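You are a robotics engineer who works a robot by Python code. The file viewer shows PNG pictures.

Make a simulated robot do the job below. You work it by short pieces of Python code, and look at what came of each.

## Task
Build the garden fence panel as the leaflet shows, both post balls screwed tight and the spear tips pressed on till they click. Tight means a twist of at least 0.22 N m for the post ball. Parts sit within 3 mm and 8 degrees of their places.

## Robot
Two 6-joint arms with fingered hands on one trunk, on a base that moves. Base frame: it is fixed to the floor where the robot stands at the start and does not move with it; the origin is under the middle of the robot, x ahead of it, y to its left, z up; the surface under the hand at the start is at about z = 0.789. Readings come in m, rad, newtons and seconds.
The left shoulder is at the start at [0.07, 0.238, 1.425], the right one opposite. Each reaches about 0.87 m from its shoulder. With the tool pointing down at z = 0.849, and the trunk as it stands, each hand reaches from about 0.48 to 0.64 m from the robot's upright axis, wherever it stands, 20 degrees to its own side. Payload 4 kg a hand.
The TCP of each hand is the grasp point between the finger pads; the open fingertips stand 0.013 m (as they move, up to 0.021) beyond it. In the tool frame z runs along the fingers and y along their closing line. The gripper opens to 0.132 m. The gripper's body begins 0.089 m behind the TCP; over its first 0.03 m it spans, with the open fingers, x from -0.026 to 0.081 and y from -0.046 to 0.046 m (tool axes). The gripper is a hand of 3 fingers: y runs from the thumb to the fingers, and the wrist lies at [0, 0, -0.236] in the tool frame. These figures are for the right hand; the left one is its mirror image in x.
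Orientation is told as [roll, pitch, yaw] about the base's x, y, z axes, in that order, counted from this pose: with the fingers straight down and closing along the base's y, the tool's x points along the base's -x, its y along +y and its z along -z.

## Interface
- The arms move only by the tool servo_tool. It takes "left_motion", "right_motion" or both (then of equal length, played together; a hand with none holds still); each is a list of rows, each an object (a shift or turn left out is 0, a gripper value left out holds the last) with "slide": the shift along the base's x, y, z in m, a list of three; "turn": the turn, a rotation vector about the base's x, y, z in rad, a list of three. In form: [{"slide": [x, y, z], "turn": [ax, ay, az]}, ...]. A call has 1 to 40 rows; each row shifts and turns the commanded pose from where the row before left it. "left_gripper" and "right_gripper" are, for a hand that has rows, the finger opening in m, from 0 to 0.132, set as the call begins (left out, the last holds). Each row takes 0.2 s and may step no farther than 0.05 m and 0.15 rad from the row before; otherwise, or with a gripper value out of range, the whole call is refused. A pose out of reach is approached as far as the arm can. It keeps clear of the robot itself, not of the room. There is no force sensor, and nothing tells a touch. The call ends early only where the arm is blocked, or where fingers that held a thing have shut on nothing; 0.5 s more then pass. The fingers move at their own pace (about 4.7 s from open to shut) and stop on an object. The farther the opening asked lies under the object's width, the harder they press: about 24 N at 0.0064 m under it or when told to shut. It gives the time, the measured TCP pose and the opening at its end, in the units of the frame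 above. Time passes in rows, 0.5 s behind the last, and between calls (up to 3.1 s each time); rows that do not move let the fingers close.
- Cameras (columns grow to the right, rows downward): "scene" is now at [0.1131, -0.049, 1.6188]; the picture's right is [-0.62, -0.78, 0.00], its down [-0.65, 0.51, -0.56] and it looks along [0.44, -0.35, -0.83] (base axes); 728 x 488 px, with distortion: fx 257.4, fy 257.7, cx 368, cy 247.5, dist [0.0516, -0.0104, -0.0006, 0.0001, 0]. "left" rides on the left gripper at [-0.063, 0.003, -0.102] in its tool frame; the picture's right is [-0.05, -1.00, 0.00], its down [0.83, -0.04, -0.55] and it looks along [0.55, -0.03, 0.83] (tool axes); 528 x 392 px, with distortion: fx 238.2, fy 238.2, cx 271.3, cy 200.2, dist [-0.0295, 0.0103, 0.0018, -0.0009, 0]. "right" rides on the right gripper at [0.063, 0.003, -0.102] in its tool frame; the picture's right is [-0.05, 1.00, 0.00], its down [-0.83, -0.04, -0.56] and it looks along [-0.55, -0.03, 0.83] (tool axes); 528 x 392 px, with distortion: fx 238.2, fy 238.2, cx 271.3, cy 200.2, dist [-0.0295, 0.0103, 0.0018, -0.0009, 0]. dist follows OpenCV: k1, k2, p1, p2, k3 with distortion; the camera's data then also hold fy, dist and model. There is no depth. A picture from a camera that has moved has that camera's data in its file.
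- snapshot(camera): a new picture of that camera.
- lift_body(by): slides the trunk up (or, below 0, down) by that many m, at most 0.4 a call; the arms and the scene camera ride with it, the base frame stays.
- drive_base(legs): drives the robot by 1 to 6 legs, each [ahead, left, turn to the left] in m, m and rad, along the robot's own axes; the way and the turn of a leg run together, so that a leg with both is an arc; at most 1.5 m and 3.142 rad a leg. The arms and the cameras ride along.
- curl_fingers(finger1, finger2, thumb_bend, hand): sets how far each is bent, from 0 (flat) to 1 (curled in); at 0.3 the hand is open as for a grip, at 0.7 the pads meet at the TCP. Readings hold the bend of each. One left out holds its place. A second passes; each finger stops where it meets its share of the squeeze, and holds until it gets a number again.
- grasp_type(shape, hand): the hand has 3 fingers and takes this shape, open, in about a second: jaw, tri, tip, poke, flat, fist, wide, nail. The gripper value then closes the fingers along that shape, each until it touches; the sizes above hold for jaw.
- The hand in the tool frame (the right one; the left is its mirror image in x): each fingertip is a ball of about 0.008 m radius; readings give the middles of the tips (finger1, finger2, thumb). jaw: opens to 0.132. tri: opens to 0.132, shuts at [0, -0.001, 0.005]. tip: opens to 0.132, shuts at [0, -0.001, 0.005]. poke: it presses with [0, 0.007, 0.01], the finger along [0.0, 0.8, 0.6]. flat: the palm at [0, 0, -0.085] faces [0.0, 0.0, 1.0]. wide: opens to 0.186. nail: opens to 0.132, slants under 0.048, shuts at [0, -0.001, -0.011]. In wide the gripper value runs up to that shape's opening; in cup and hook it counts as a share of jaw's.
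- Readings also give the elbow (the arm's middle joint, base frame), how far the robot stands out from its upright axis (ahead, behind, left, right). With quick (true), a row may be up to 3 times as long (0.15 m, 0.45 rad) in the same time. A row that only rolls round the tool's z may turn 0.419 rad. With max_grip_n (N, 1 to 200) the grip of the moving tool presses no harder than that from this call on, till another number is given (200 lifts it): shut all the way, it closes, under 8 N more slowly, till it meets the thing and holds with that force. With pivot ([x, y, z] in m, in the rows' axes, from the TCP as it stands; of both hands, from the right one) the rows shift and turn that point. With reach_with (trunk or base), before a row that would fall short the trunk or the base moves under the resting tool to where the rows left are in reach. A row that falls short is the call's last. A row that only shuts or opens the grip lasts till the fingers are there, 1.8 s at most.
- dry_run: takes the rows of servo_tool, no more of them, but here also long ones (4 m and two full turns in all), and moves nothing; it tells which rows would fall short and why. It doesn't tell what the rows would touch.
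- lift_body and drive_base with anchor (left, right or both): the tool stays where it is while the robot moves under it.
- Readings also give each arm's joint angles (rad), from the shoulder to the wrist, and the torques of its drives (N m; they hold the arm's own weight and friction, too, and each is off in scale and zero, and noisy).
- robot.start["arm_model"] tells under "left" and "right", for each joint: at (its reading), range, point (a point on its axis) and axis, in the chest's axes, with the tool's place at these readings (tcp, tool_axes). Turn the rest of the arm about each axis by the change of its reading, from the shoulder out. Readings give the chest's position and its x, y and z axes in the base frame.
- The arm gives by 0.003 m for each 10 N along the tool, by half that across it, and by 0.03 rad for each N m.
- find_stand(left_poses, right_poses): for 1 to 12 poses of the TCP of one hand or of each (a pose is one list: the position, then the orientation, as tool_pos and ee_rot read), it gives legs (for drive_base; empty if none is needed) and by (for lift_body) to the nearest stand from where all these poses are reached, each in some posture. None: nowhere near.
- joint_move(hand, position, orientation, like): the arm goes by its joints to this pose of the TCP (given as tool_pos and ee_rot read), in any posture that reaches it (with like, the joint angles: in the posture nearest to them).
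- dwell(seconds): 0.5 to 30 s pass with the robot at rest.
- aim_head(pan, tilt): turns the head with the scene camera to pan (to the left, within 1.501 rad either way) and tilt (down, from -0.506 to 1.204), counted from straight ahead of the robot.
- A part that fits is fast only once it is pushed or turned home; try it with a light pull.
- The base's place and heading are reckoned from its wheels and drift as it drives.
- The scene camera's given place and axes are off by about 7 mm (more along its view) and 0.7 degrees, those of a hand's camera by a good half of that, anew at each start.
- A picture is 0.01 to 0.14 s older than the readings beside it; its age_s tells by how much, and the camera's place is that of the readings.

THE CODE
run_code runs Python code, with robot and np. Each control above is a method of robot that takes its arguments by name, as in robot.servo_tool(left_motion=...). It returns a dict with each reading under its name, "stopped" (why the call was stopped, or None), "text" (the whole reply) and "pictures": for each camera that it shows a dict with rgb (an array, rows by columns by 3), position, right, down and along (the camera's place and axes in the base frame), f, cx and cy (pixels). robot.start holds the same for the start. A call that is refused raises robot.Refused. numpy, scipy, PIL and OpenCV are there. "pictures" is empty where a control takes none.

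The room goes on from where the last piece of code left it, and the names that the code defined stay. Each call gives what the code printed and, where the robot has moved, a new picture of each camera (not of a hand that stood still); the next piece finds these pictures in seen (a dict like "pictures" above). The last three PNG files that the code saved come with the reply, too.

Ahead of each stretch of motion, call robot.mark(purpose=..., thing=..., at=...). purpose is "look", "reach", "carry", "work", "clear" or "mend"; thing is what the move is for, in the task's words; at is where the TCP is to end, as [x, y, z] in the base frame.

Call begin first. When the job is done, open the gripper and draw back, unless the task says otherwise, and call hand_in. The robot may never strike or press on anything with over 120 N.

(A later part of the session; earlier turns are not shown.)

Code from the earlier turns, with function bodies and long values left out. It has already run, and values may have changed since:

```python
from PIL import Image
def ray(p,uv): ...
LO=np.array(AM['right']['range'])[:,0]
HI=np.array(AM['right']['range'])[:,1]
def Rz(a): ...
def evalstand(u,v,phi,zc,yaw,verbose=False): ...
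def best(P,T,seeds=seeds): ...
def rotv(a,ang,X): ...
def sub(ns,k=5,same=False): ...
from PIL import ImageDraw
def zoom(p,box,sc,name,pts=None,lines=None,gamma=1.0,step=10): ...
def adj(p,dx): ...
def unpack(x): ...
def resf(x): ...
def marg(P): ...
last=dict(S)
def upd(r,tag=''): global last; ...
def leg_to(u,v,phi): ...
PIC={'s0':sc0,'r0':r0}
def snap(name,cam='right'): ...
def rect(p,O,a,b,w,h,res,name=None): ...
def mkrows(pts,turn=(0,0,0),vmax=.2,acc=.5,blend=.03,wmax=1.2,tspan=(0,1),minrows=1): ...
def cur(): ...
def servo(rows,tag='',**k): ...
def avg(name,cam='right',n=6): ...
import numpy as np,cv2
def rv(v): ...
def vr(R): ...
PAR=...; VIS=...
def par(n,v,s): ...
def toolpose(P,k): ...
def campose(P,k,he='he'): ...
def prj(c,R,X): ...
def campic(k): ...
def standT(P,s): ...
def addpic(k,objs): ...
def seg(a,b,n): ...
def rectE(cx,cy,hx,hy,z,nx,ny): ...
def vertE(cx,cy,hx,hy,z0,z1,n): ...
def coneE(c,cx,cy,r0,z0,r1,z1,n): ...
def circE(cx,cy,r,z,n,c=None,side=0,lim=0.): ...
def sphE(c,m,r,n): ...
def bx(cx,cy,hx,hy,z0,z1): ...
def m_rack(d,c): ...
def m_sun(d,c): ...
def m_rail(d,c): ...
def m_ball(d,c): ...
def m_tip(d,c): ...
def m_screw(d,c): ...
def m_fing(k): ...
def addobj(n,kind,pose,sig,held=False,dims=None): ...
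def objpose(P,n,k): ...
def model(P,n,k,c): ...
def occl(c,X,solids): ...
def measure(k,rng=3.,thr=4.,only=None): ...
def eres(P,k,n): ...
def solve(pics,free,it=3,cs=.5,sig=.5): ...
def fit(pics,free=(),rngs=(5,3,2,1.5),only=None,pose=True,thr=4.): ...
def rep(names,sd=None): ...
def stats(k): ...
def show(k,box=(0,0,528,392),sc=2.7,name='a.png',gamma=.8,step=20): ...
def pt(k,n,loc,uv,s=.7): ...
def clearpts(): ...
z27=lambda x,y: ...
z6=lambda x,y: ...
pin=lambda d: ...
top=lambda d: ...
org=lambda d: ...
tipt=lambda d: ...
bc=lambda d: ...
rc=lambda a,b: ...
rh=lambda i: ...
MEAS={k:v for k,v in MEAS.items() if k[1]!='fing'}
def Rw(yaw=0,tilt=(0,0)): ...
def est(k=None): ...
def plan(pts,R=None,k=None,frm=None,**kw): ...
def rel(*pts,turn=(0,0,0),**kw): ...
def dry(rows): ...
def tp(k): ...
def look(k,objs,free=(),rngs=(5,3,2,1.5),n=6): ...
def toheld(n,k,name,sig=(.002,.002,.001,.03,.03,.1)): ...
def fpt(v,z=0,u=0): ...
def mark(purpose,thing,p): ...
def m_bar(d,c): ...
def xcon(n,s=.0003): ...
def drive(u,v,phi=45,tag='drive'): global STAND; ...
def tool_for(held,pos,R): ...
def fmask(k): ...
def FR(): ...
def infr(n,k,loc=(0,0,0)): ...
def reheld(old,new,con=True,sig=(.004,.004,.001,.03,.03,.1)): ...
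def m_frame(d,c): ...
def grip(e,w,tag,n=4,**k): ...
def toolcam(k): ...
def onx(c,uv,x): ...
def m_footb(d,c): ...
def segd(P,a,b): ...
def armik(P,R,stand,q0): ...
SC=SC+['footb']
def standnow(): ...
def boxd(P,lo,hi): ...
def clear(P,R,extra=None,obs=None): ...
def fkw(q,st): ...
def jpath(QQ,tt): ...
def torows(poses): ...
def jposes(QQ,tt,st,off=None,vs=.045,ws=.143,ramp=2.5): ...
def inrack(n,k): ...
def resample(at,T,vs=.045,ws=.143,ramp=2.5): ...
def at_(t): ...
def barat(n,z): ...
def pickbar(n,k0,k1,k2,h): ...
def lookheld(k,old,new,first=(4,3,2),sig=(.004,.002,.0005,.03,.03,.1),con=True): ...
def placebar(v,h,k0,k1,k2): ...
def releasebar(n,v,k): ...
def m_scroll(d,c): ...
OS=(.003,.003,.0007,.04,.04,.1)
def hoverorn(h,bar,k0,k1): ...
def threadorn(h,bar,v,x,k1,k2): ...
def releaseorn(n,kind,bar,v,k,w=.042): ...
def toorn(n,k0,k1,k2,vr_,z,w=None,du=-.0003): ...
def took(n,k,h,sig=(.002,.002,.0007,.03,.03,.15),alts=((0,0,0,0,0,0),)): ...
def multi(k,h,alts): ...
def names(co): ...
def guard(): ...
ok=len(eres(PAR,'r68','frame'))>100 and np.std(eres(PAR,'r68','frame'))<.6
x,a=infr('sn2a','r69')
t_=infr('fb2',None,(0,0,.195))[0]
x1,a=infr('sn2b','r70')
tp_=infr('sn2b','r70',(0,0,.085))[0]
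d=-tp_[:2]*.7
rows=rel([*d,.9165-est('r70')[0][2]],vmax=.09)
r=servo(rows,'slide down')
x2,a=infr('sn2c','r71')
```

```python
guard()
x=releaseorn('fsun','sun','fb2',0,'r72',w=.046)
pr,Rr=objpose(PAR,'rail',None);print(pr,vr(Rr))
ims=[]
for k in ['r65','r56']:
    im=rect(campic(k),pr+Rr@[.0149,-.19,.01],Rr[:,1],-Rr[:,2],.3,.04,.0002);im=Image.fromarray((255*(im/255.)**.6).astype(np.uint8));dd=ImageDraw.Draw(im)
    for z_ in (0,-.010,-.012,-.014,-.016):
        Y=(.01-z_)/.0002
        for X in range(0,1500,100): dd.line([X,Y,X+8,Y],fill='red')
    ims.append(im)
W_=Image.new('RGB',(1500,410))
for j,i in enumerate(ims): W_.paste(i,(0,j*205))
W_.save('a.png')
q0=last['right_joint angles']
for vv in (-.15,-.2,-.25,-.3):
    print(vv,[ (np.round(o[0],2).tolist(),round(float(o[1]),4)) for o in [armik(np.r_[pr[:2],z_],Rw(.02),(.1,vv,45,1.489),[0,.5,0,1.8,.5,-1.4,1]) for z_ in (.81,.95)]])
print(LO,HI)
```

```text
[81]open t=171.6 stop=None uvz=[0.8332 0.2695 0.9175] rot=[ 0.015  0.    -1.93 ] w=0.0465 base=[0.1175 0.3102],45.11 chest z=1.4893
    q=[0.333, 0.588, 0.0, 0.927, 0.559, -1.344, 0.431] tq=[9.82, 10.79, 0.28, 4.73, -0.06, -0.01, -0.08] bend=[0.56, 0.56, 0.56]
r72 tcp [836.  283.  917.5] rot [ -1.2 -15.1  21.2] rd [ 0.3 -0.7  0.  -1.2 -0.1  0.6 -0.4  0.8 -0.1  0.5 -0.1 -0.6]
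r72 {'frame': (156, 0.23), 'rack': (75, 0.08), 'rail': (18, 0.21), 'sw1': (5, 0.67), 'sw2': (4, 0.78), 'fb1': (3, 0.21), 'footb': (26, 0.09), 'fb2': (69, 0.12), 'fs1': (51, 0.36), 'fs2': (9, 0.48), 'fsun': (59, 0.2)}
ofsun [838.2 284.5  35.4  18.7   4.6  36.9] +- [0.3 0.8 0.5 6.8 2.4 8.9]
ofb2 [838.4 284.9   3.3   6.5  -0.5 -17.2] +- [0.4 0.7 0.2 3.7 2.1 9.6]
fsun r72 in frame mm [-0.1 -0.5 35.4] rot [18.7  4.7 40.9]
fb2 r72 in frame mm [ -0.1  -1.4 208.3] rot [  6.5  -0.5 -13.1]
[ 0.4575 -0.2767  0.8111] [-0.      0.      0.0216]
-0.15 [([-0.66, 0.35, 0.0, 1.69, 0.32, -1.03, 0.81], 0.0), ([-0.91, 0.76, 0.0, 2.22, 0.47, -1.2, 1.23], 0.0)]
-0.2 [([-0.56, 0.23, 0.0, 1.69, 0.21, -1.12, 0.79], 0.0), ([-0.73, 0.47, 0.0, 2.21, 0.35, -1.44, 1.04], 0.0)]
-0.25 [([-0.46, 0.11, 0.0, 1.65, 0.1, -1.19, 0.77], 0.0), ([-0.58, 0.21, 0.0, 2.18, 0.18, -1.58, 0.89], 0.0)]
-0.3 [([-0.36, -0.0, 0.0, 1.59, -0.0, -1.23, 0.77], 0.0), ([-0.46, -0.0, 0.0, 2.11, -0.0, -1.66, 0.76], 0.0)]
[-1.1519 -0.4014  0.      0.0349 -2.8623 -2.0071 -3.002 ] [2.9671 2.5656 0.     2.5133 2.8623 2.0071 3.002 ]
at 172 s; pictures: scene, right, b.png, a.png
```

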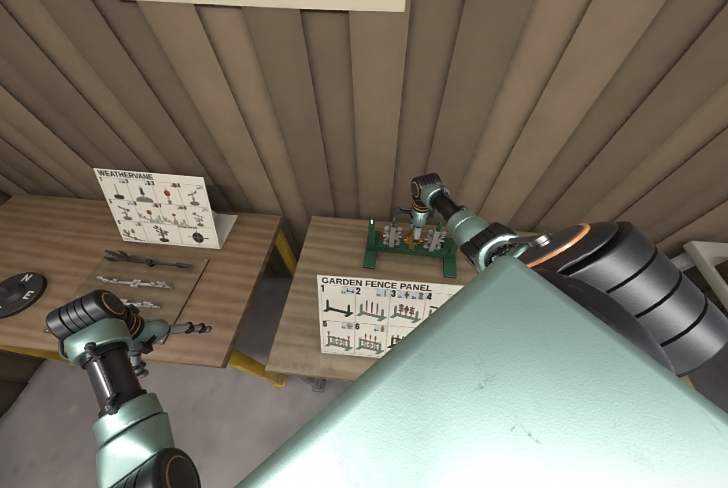

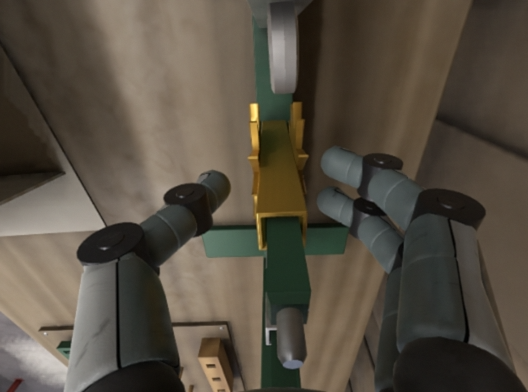

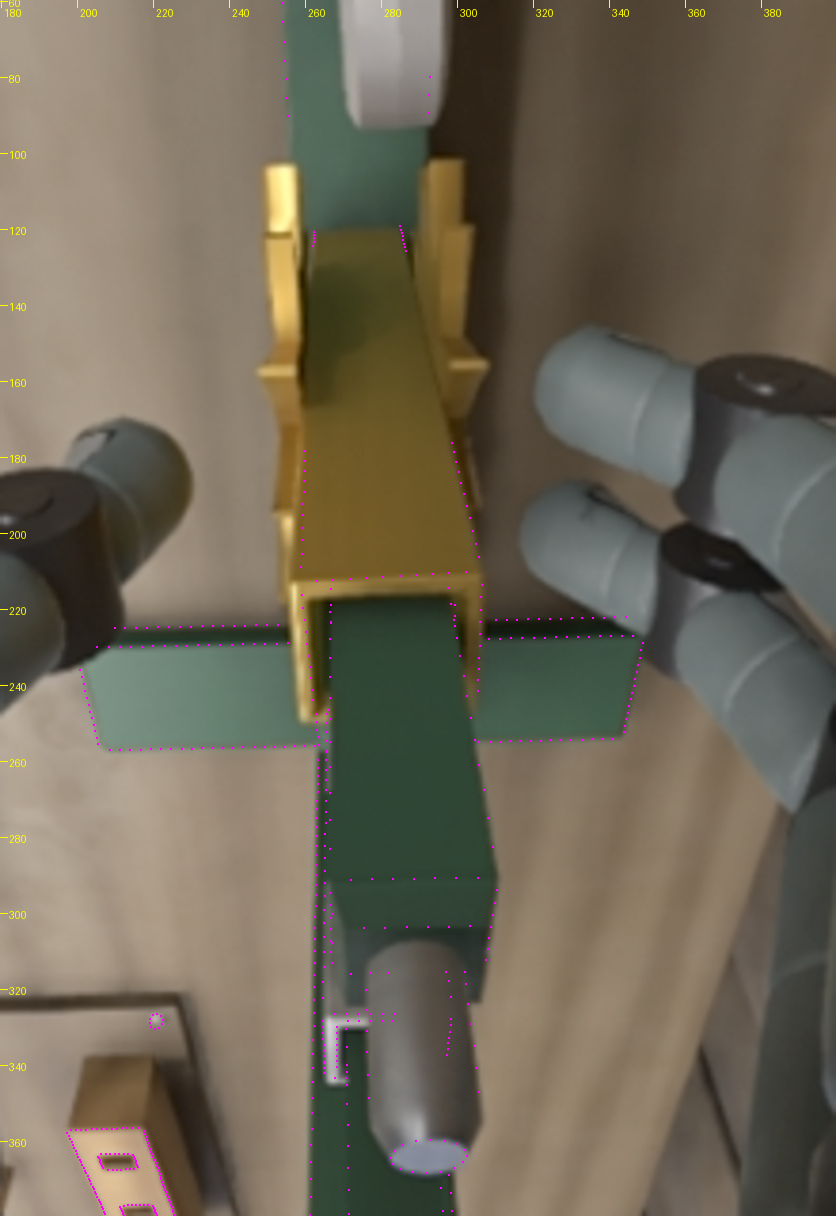

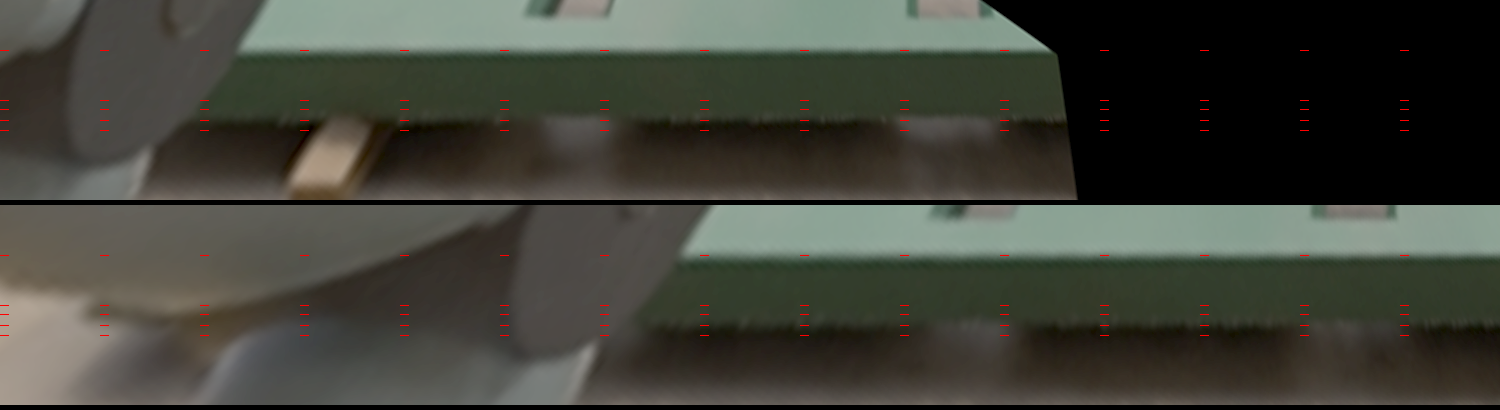

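```python
zoom(PIC['r72'],(300,130,528,392),5,'a.png',gamma=.6,step=20)
pt_,Rt_=toolpose(PAR,'r72');cp=campic('r72')
def ontoolx(k,uv,x):
    p,R=toolpose(PAR,k);o,d=ray(campic(k),uv);o=R.T@(o-p);d=R.T@d;return o+d*(x-o[0])/d[0]
for uv in [(485,213),(455,205),(422,198),(404,162),(382,160),(362,157),(76,250),(110,240),(164,197),(186,192)]: print(uv,np.round(ontoolx('r72',uv,.022 if uv[0]>270 else .0105)*1000,1))
```

```text
(485, 213) [ 22.   57.4 -53.9]
(455, 205) [ 22.   51.9 -49.8]
(422, 198) [ 22.   44.5 -45.7]
(404, 162) [ 22.   50.9 -20.5]
(382, 160) [ 22.   43.3 -18. ]
(362, 157) [ 22.   36.5 -14.5]
(76, 250) [ 10.5 -62.9 -51.4]
(110, 240) [ 10.5 -54.2 -47.2]
(164, 197) [ 10.5 -45.8 -21.6]
(186, 192) [ 10.5 -37.6 -18.2]
at 172 s; pictures: a.png
```

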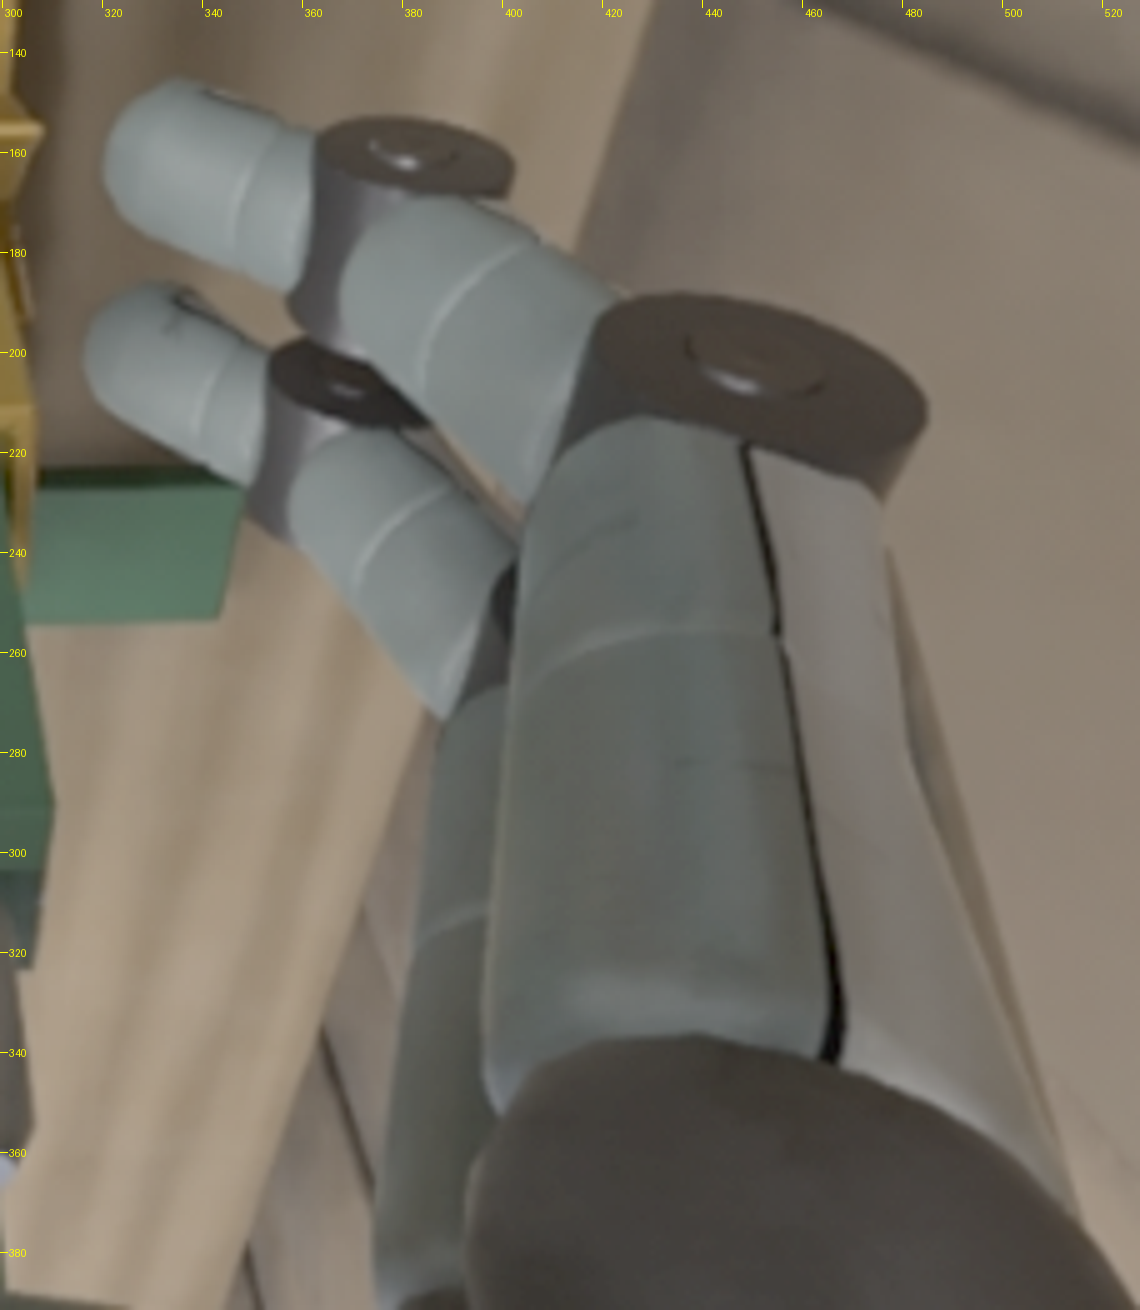

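```python
guard()
PAR['drail'][2]=.014
p,A=est('r72');g=np.r_[PAR['orail'][:2],.8085]
mark('reach','top rail',g)
rows=plan([np.r_[p[:2],1.028],[.71,standnow()[1]-.03,1.03]],Rw(.02),'r72',tspan=(.4,1),blend=.012);assert dry(rows);servo(rows,'clear')
drive(.095,-.235)
look('r73',SC+['fing'],rngs=(8,6,4,3,2,1.5))
assert np.std(eres(PAR,'r73','rail'))<.4 and len(eres(PAR,'r73','rail'))>150
rows=plan([np.r_[g[:2],.91],g+[0,0,.002]],Rw(PAR['orail'][5]),'r73',vmax=.18,blend=.05);assert dry(rows);servo(rows,'down rail')
look('r74',SC+['fing'],rngs=(4,3,2,1.5));e=est('r74')[0]-g;print(e*1000);show('r74')
```

```text
[82]clear t=173.7 stop=None uvz=[0.7069 0.2796 1.0326] rot=[ 0.006  0.001 -1.93 ] w=0.0466 base=[0.1175 0.3102],45.11 chest z=1.4893
    q=[-0.141, 0.862, 0.0, 1.843, 0.848, -1.6, 0.981] tq=[5.66, 10.44, 0.11, 4.16, -0.01, -0.04, -0.1] bend=[0.56, 0.56, 0.56]
[83]drive t=177.4 stop=None uvz=[ 0.6904 -0.2574  1.0325] rot=[ 0.003  0.006 -1.923] w=0.0466 base=[ 0.1087 -0.2317],45.79 chest z=1.4887
    q=[-0.14, 0.862, 0.0, 1.838, 0.85, -1.6, 0.977] tq=[5.98, 10.39, 0.29, 3.72, -0.16, -0.11, -0.16] bend=[0.56, 0.56, 0.56]
r73 tcp [ 698.5 -246.3 1031.9] rot [ 5.4 -3.  25.3] rd [ 0.9 -0.1 -1.  -0.6 -0.1 -1.1 -1.1  0.1 -1.1  0.9 -1.1  1. ]
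r73 {'rack': (176, 0.13), 'rail': (286, 0.09), 'ball1': (30, 0.22), 'ball2': (28, 0.43), 'tip2': (47, 0.2), 'tip3': (46, 0.13), 'fing': (51, 0.63)}
[84]down rail t=180.9 stop=None uvz=[ 0.4501 -0.2906  0.811 ] rot=[ 0.002  0.001 -1.924] w=0.0466 base=[ 0.1087 -0.2317],45.79 chest z=1.489
    q=[-0.581, 0.176, 0.0, 1.716, 0.162, -1.129, 0.805] tq=[-1.58, 3.1, 0.14, 5.07, 0.01, 0.11, -0.05] bend=[0.56, 0.56, 0.56]
r74 tcp [ 458.8 -278.9  810.6] rot [ 1.1 -2.2 24.8] rd [ 0.8  0.7 -0.7  0.1 -0.2 -0.6 -0.9 -0.8  0.4  0.2 -1.   0.5]
r74 {'rail': (277, 0.18), 'ball2': (16, 0.27), 'tip3': (49, 0.5), 'fing': (50, 0.34)}
[ 1.3147 -2.1414  2.1079]
at 181 s; pictures: scene, right, left, a.png
```

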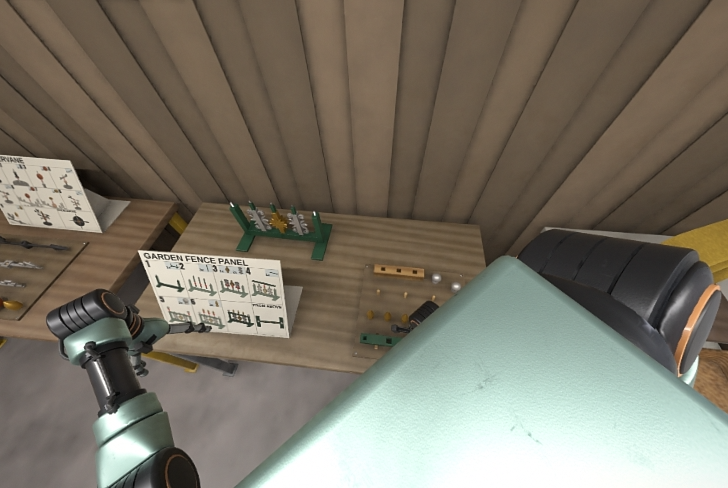

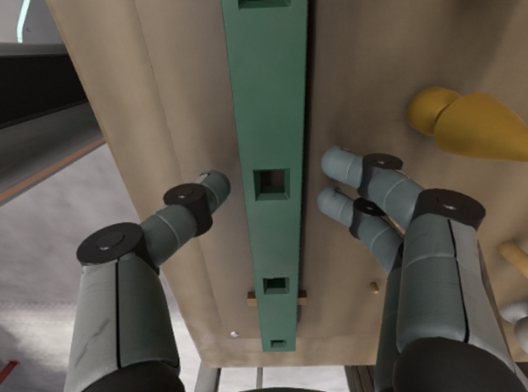

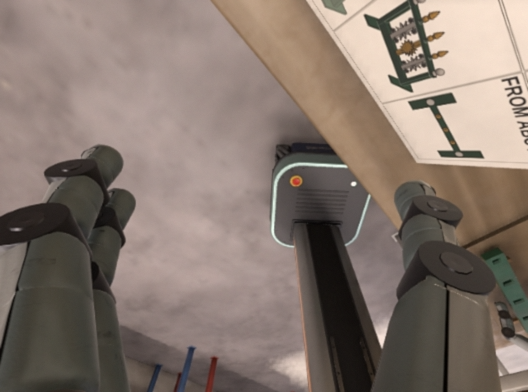

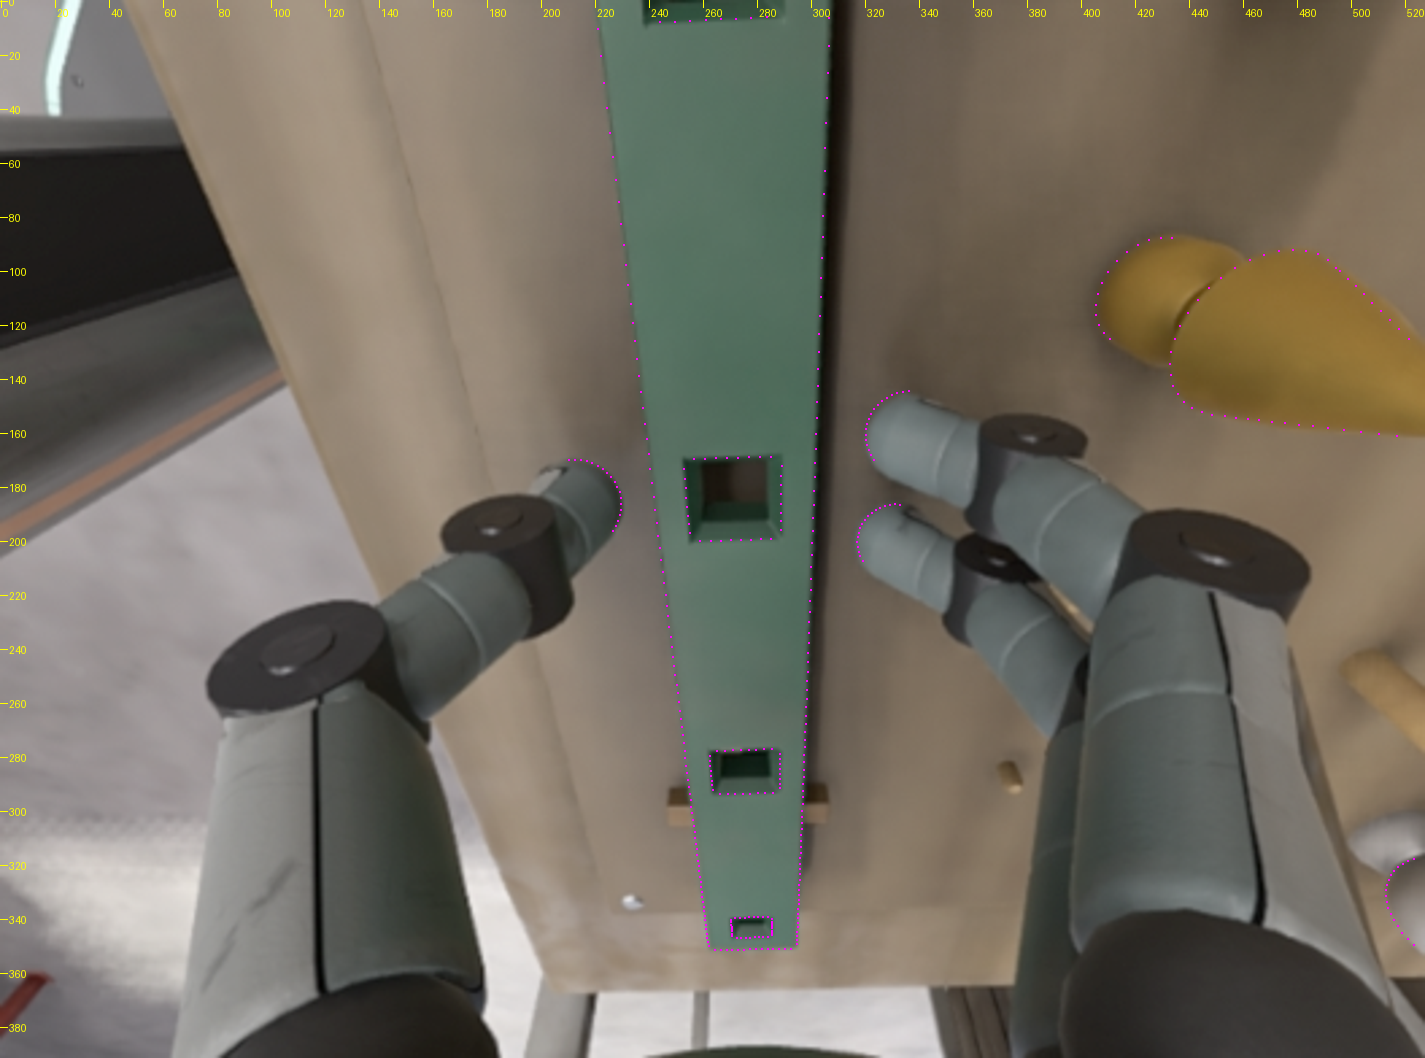

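```python
guard()
r=grip(e*.85,0.0,'grip rail',n=5,max_grip_n=24)
took('rail','r75','rl',sig=(.002,.002,.002,.03,.1,.1),alts=[(0,0,0,0,0,0),(0,0,0,0,0,.02),(0,0,0,0,0,-.02)]);show('r75',(180,0,380,392),3.5)
```

```text
[85]grip rail t=182.5 stop=None uvz=[ 0.4494 -0.2875  0.8097] rot=[ 0.002  0.001 -1.924] w=0.0263 base=[ 0.1087 -0.2317],45.79 chest z=1.489
    q=[-0.574, 0.168, 0.0, 1.707, 0.155, -1.127, 0.801] tq=[-1.28, 2.68, 0.13, 5.34, -0.21, 0.13, -0.03] bend=[0.62, 0.62, 0.63]
[[0.0127, 0.0209, 0.005], [-0.0119, 0.0207, 0.0051], [-0.0002, -0.0197, 0.0036]]
orl [ 0.2 -0.3  2.  -1.8  2.1 -3.8] +- 
[215. 215. 214.]
r75 tcp [ 457.2 -276.4  809.1] rot [ 1.8 -2.1 25.3] rd [ 0.6  0.1 -1.   0.7 -0.1 -0.6 -0.8 -0.1  1.4 -1.6 -0.2  0.5]
orl [ 1.1 -0.6  2.6 -1.   9.5 -5. ] +- [ 0.   0.   0.1  0.8 11.1  0.4]
r75 {'ball2': (14, 0.18), 'tip3': (47, 0.27), 'rl': (267, 0.19)}
at 182 s; pictures: scene, right, a.png
```

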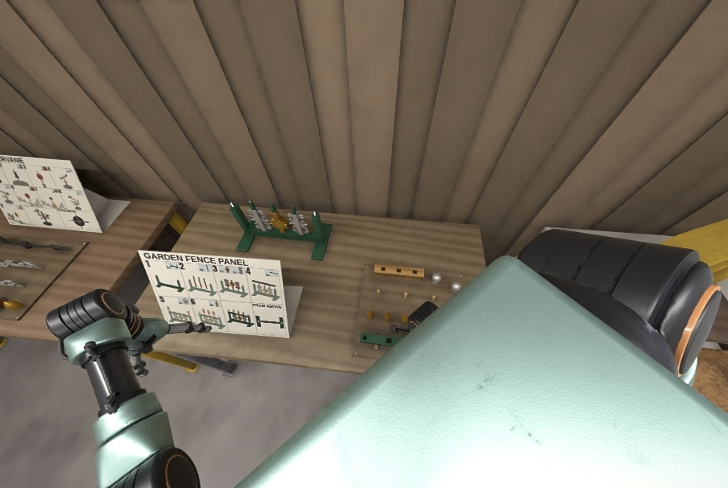

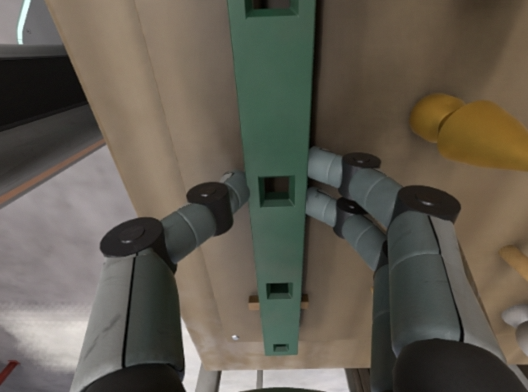

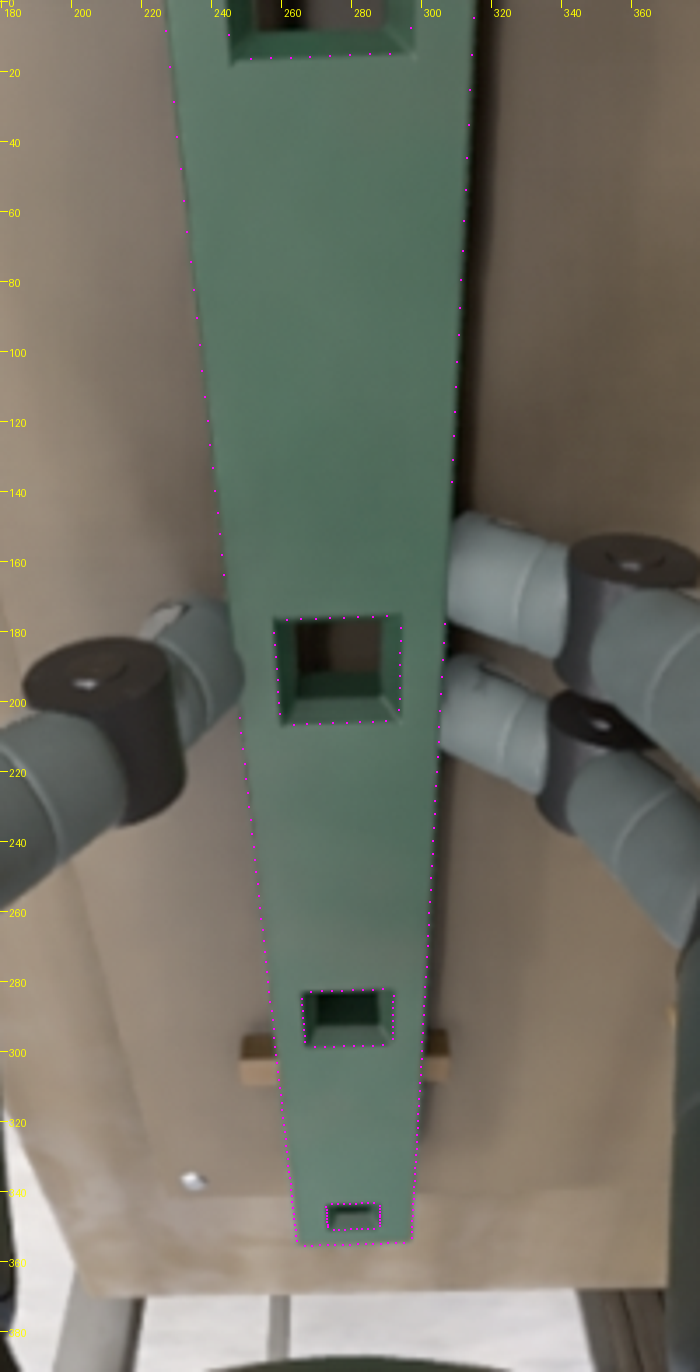

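```python
guard()
mark('carry','top rail',fpt(0,.177))
p,A=est('r75')
rows=plan([p+[0,0,.12],[.745,standnow()[1]-.04,1.04]],Rw(.0),'r75',tspan=(.4,1),blend=.06,vmax=.18,acc=.3);assert dry(rows);r=servo(rows,'lift');print(r['right_fingertips'])
RS=(.003,.003,.003,.04,.1,.1)
lookheld('r76','rl','rl1',sig=RS,con=False);show('r76')
```

```text
[86]lift t=186.6 stop=None uvz=[ 0.7358 -0.2647  1.0384] rot=[ 0.    -0.003 -1.954] w=0.025 base=[ 0.1087 -0.2317],45.79 chest z=1.4894
    q=[-0.024, 0.86, 0.0, 1.684, 0.859, -1.618, 0.89] tq=[7.43, 13.48, 0.04, 5.26, -0.02, 0.07, -0.05] bend=[0.62, 0.62, 0.63]
[[0.0127, 0.0209, 0.005], [-0.0119, 0.0207, 0.0051], [-0.0002, -0.0197, 0.0036]]
r76 tcp [ 744.3 -252.  1037.1] rot [-2.6 -0.3 -0.8] rd [ 0.2 -0.3 -2.2  0.4 -0.3  0.6 -0.2  0.4  1.  -0.3 -0.4 -0.6]
r76 {'rack': (46, 0.1), 'ball1': (1, 0.68), 'ball2': (11, 0.32), 'tip2': (57, 0.18), 'tip3': (50, 0.15), 'rl1': (265, 0.19)}
orl1 [ 1.1 -0.6  2.5  0.9 -1.  -6.9] +- [ 0.   0.   0.1  0.8 11.1  0.4]
at 187 s; pictures: scene, right, a.png
```

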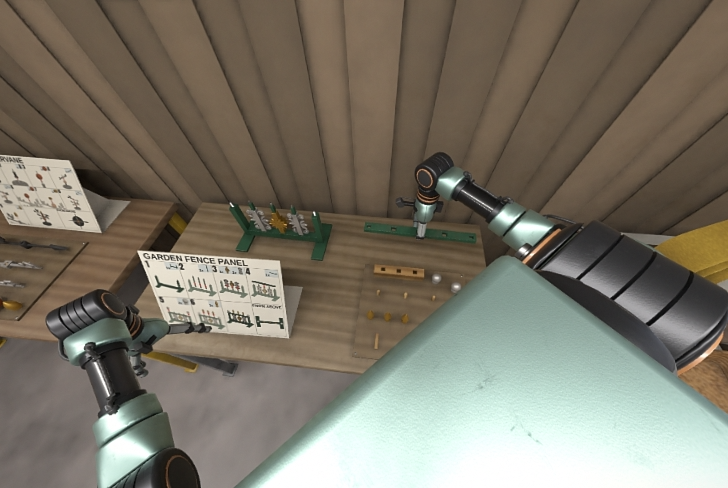

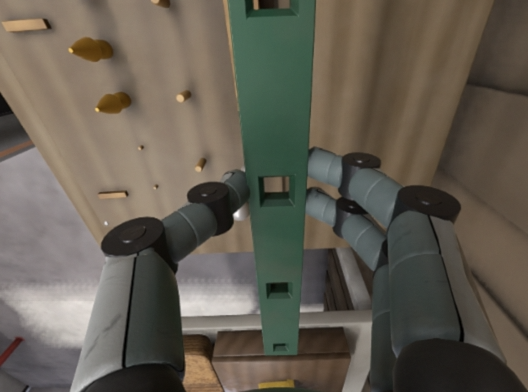

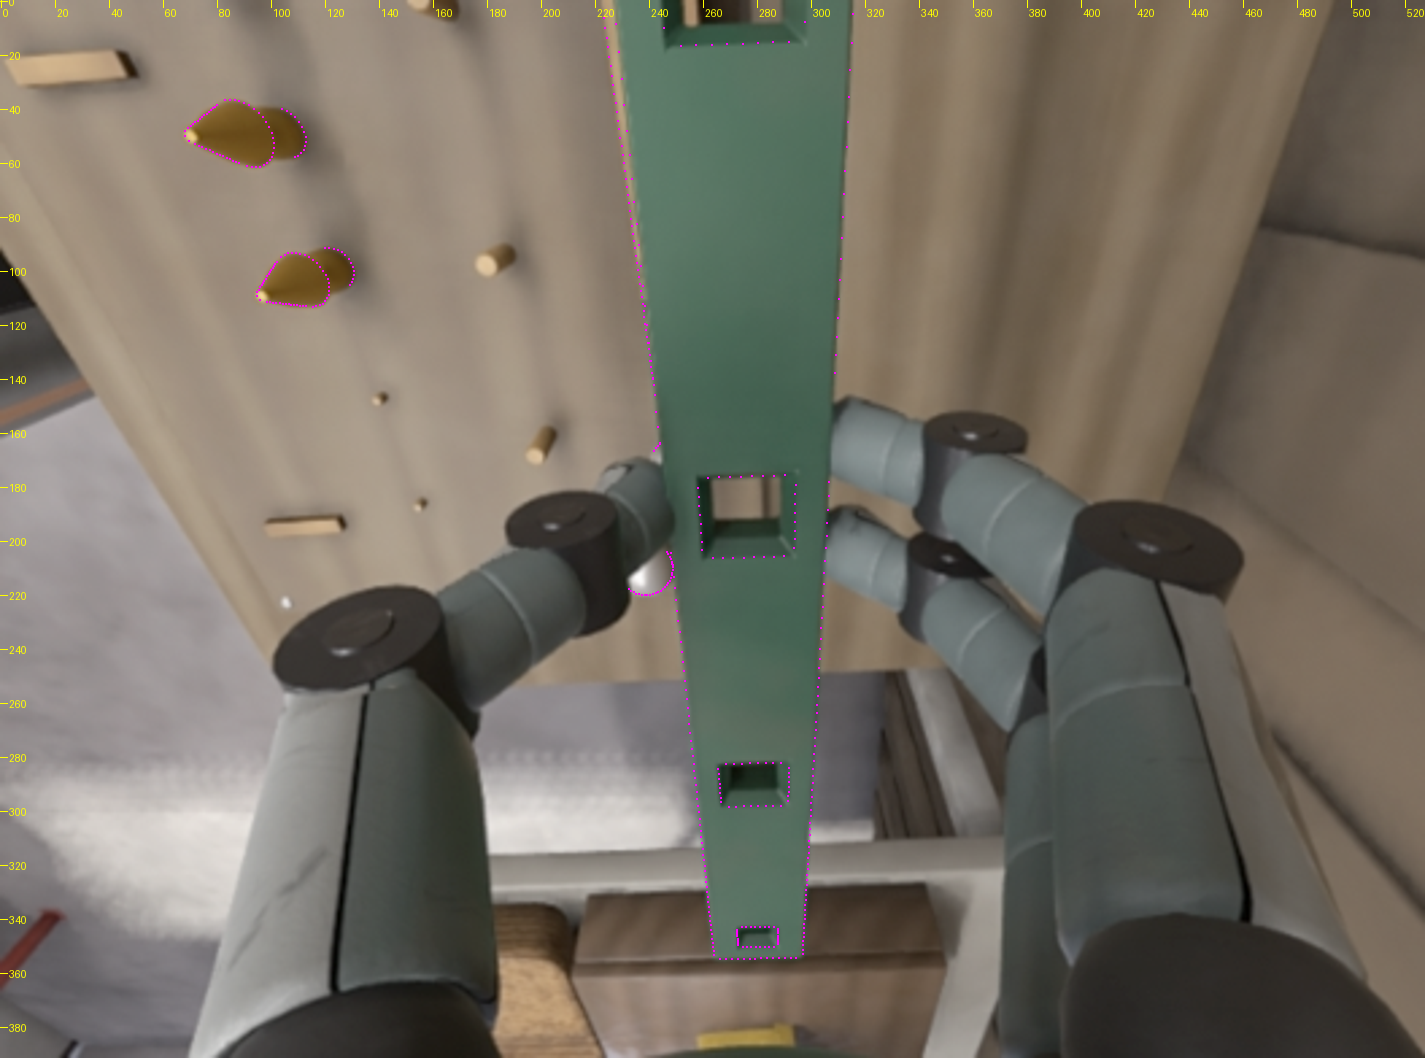

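```python
guard()
drive(.10,.32)
lookheld('r77','rl1','rl2',first=(8,6,4,3,2),sig=RS,con=False)
sd=fit(['r77'],['ofb1','ofb2','ofb3'],rngs=(2.5,2,1.5));stats('r77');tp('r77')
for b_ in('fb1','fb2','fb3'): infr(b_,None,(0,0,.205))
show('r77')
```

```text
[87]drive t=190.4 stop=None uvz=[0.7318 0.2724 1.0375] rot=[-0.003 -0.003 -1.964] w=0.025 base=[0.1008 0.3189],44.99 chest z=1.4882
    q=[-0.023, 0.86, 0.0, 1.681, 0.86, -1.621, 0.888] tq=[7.55, 13.17, 0.23, 5.19, 0.01, 0.11, -0.06] bend=[0.62, 0.62, 0.63]
r77 tcp [ 737.6  289.5 1036. ] rot [ -5.1   1.9 -14. ] rd [ 0.3 -0.1 -2.6 -1.9 -1.  -0.1 -0.3  0.1 -1.2 -0.6  0.3  0.1]
r77 {'frame': (123, 0.44), 'ball2': (19, 0.22), 'tip1': (32, 0.22), 'tip2': (32, 0.17), 'tip3': (30, 0.2), 'footb': (2, 0.14), 'fb2': (55, 0.21), 'fb3': (37, 0.36), 'fs2': (56, 0.59), 'fsun': (41, 0.36), 'rl2': (263, 0.19)}
orl2 [ 1.2 -0.6  2.5  1.   6.5 -6.1] +- [ 0.   0.   0.1  0.8 12.1  0.3]
r77 {'frame': (136, 0.48), 'ball2': (21, 0.48), 'tip1': (32, 0.24), 'tip2': (32, 0.17), 'tip3': (29, 0.16), 'footb': (2, 0.43), 'fb2': (59, 0.22), 'fb3': (38, 0.5), 'fs2': (88, 0.45), 'fsun': (71, 0.54), 'rl2': (266, 0.19)}
r77 tcp [ 737.7  288.3 1036.2] rot [ -2.9   2.5 -14.3] rd [ 0.2  0.1 -2.2  0.  -0.5 -0.1 -0.3 -0.1 -0.7  1.3  0.9  0.1]
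fb1 None in frame mm [ -0.  -80.  208.7] rot [ 0.  -0.   4.1]
fb2 None in frame mm [  0.   -2.8 208.8] rot [12.3 -0.2 -7.5]
fb3 None in frame mm [  0.3  78.3 208.7] rot [ 6.5  1.  71.8]
at 190 s; pictures: scene, right, left, a.png
```

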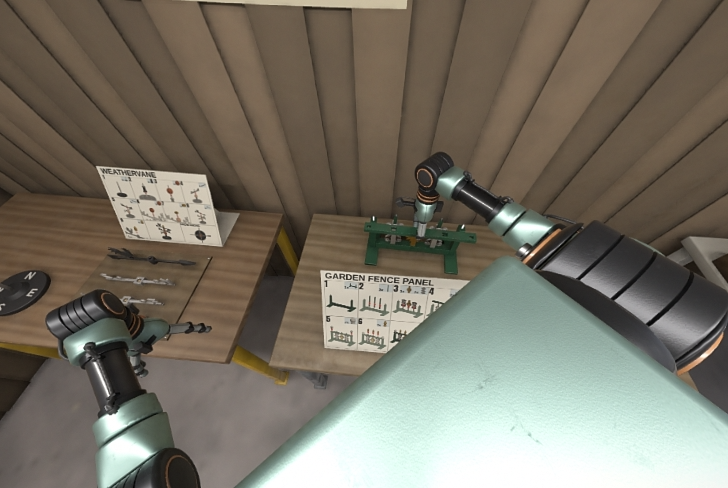

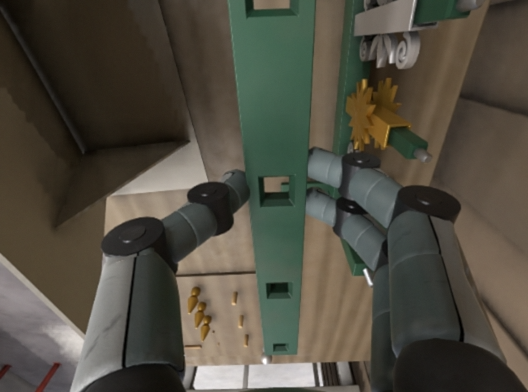

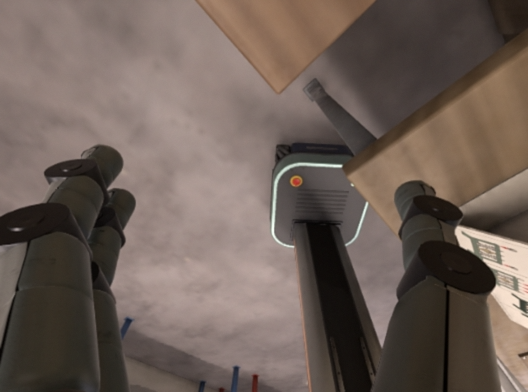

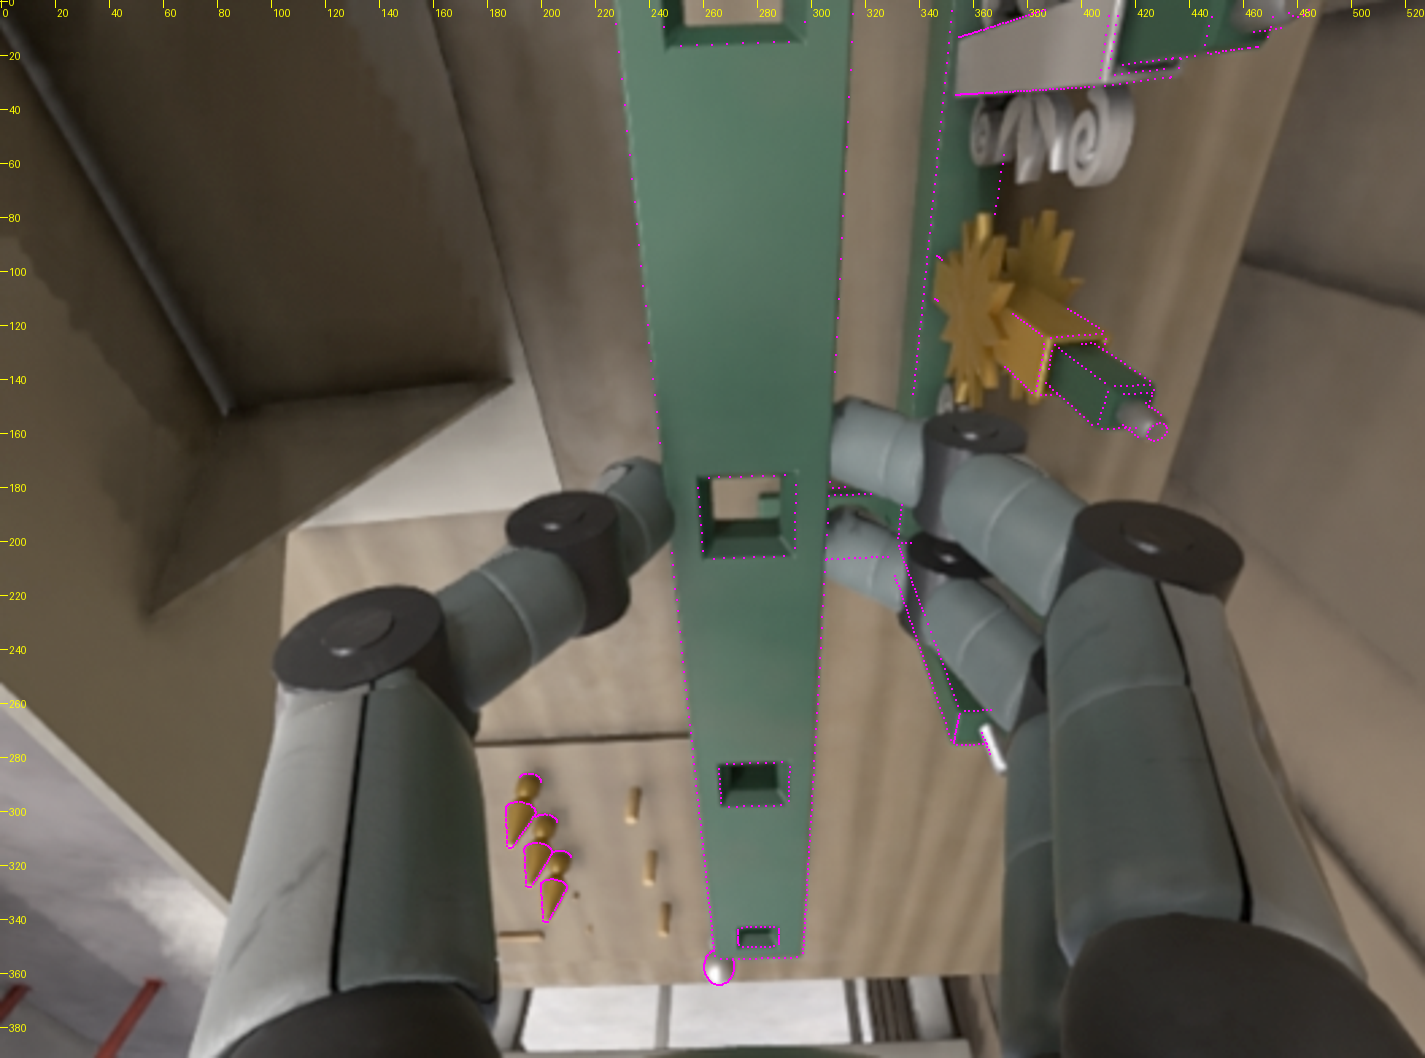

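```python
for b_,v_ in (('fb2',0),('fb3',.08)):
    PAR['o'+b_]=np.r_[fpt(v_,.0036)-[0,0,PAR['z0'][0]],0,0,0]
ON=['frame','footb','fb2','fb3','tip1','tip2','tip3','ball2']
VIS['r77']=ON+['rl2']
for kk in [k_ for k_ in MEAS if k_[0]=='r77']: del MEAS[kk]
fit(['r77'],rngs=(3,2,1.5,1.2));tp('r77');stats('r77')
show('r77',(320,0,500,180),6);show('r77',(270,160,400,300),7,'b.png')
```

```text
r77 tcp [ 737.7  289.7 1037.1] rot [ -3.7   1.5 -14.4] rd [ 0.3  0.  -0.7 -0.6 -1.4 -0.1 -0.4 -0.   0.5  0.6 -0.   0.1]
r77 {'frame': (138, 0.28), 'footb': (2, 0.15), 'fb2': (55, 0.55), 'fb3': (48, 0.36), 'tip1': (33, 0.19), 'tip2': (32, 0.18), 'tip3': (30, 0.19), 'ball2': (20, 0.28), 'rl2': (263, 0.19)}
at 190 s; pictures: a.png, b.png
```

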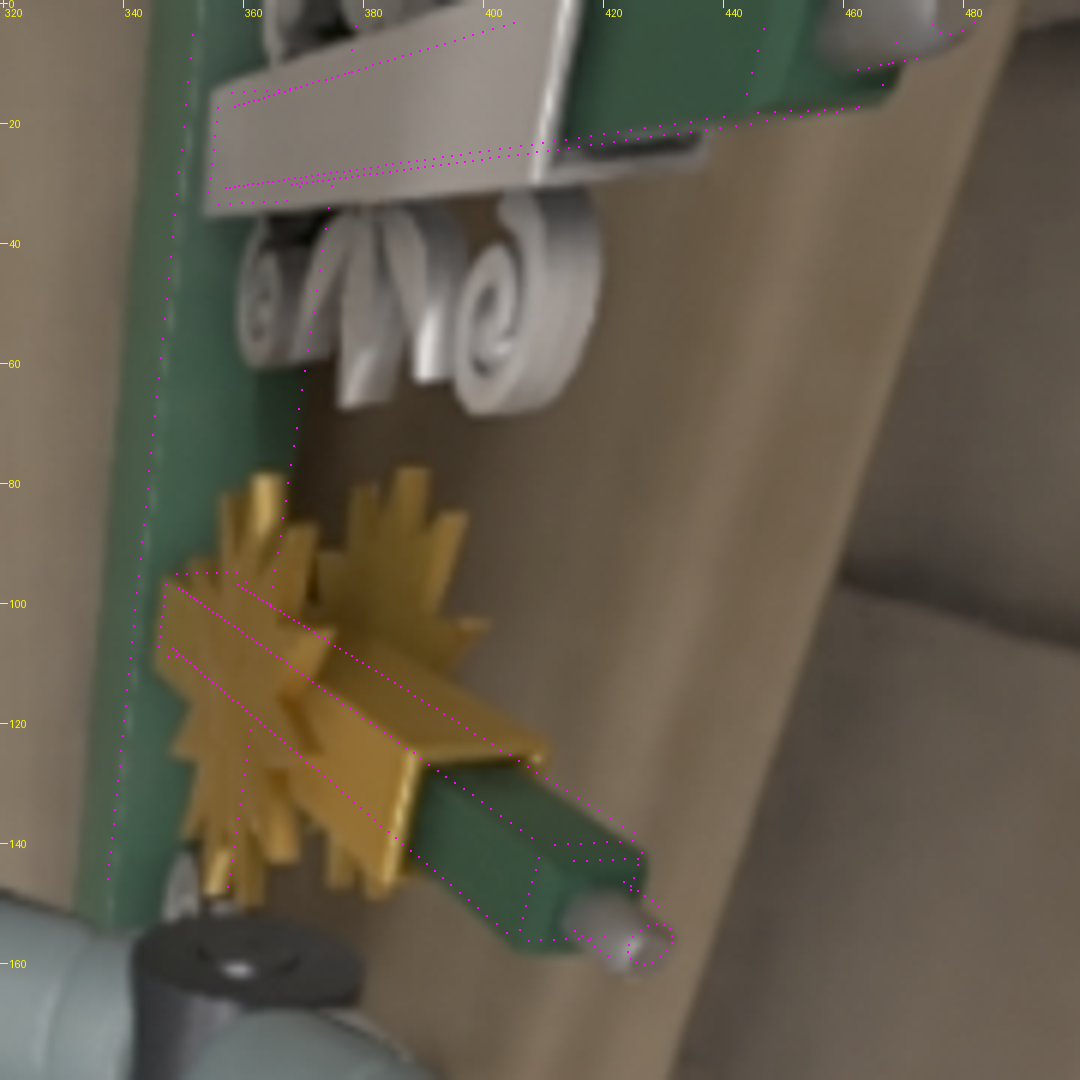

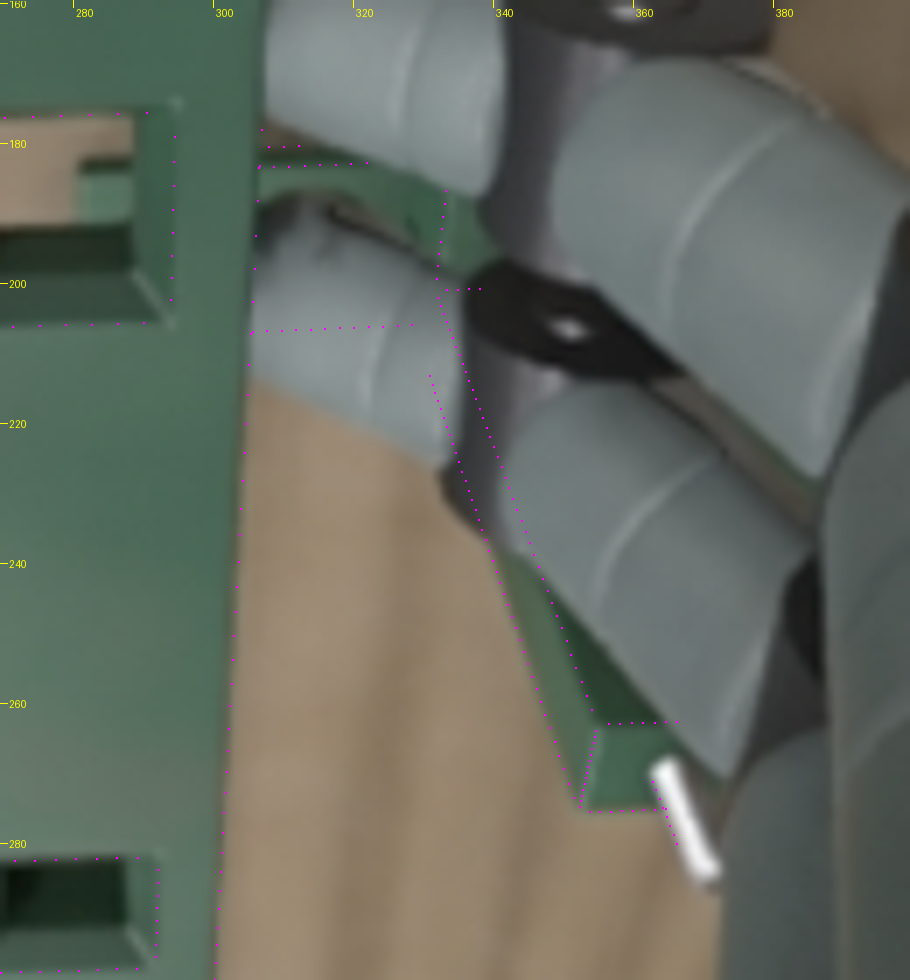

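```python
guard()
sd=fit(['r77'],['ofb2'],rngs=(2.5,2,1.5));tp('r77');infr('fb2',None,(0,0,.205))
PAR['orl2'][4]=.004
p,R=tool_for('rl2',fpt(-.0006,.2015+.014),FR())
rows=plan([p+[0,0,.028],p],R,'r77',vmax=.08,blend=.016,tspan=(0,.6));assert dry(rows);r=servo(rows,'hover rail');print(r['right_fingertips'])
lookheld('r78','rl2','rl3',sig=RS,con=False);x,a=infr('rl3','r78',(0,0,-.014));show('r78');show('r78',(235,160,325,370),6,'b.png')
```

```text
r77 tcp [ 738.   289.9 1037.1] rot [ -3.8   1.6 -15. ] rd [ 0.3  0.  -0.6 -0.8 -1.2 -0.1 -0.4  0.   0.6  0.5  0.1  0.1]
fb2 None in frame mm [  0.8  -1.5 209. ] rot [ 10.4   1.7 -87.8]
[88]hover rail t=193.3 stop=None uvz=[0.8312 0.267  1.0032] rot=[ 0.007 -0.002 -1.947] w=0.025 base=[0.1008 0.3189],44.99 chest z=1.489
    q=[0.335, 0.705, 0.0, 1.131, 0.656, -1.555, 0.508] tq=[11.88, 12.19, 0.26, 5.94, -0.09, -0.07, -0.05] bend=[0.62, 0.62, 0.63]
[[0.0127, 0.0209, 0.005], [-0.0119, 0.0207, 0.0051], [-0.0002, -0.0197, 0.0036]]
r78 tcp [ 835.1  283.4 1003. ] rot [-0.7 -6.4  5.9] rd [ 0.6 -0.9 -0.4  1.2  0.6  0.4 -0.7  1.  -0.7 -0.6 -0.4 -0.5]
r78 {'frame': (34, 0.2), 'rack': (90, 0.09), 'ball1': (20, 0.17), 'ball2': (24, 0.49), 'sw1': (4, 0.37), 'sw2': (4, 0.42), 'footb': (7, 0.2), 'rl3': (264, 0.21)}
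orl3 [ 1.  -0.6  2.2 -4.5 -2.2 -5.4] +- [ 0.   0.   0.1  0.8 11.1  0.4]
rl3 r78 in frame mm [ -2.2  -2.3 201.3] rot [-5.2 -8.6  4.5]
at 193 s; pictures: scene, right, a.png, b.png
```

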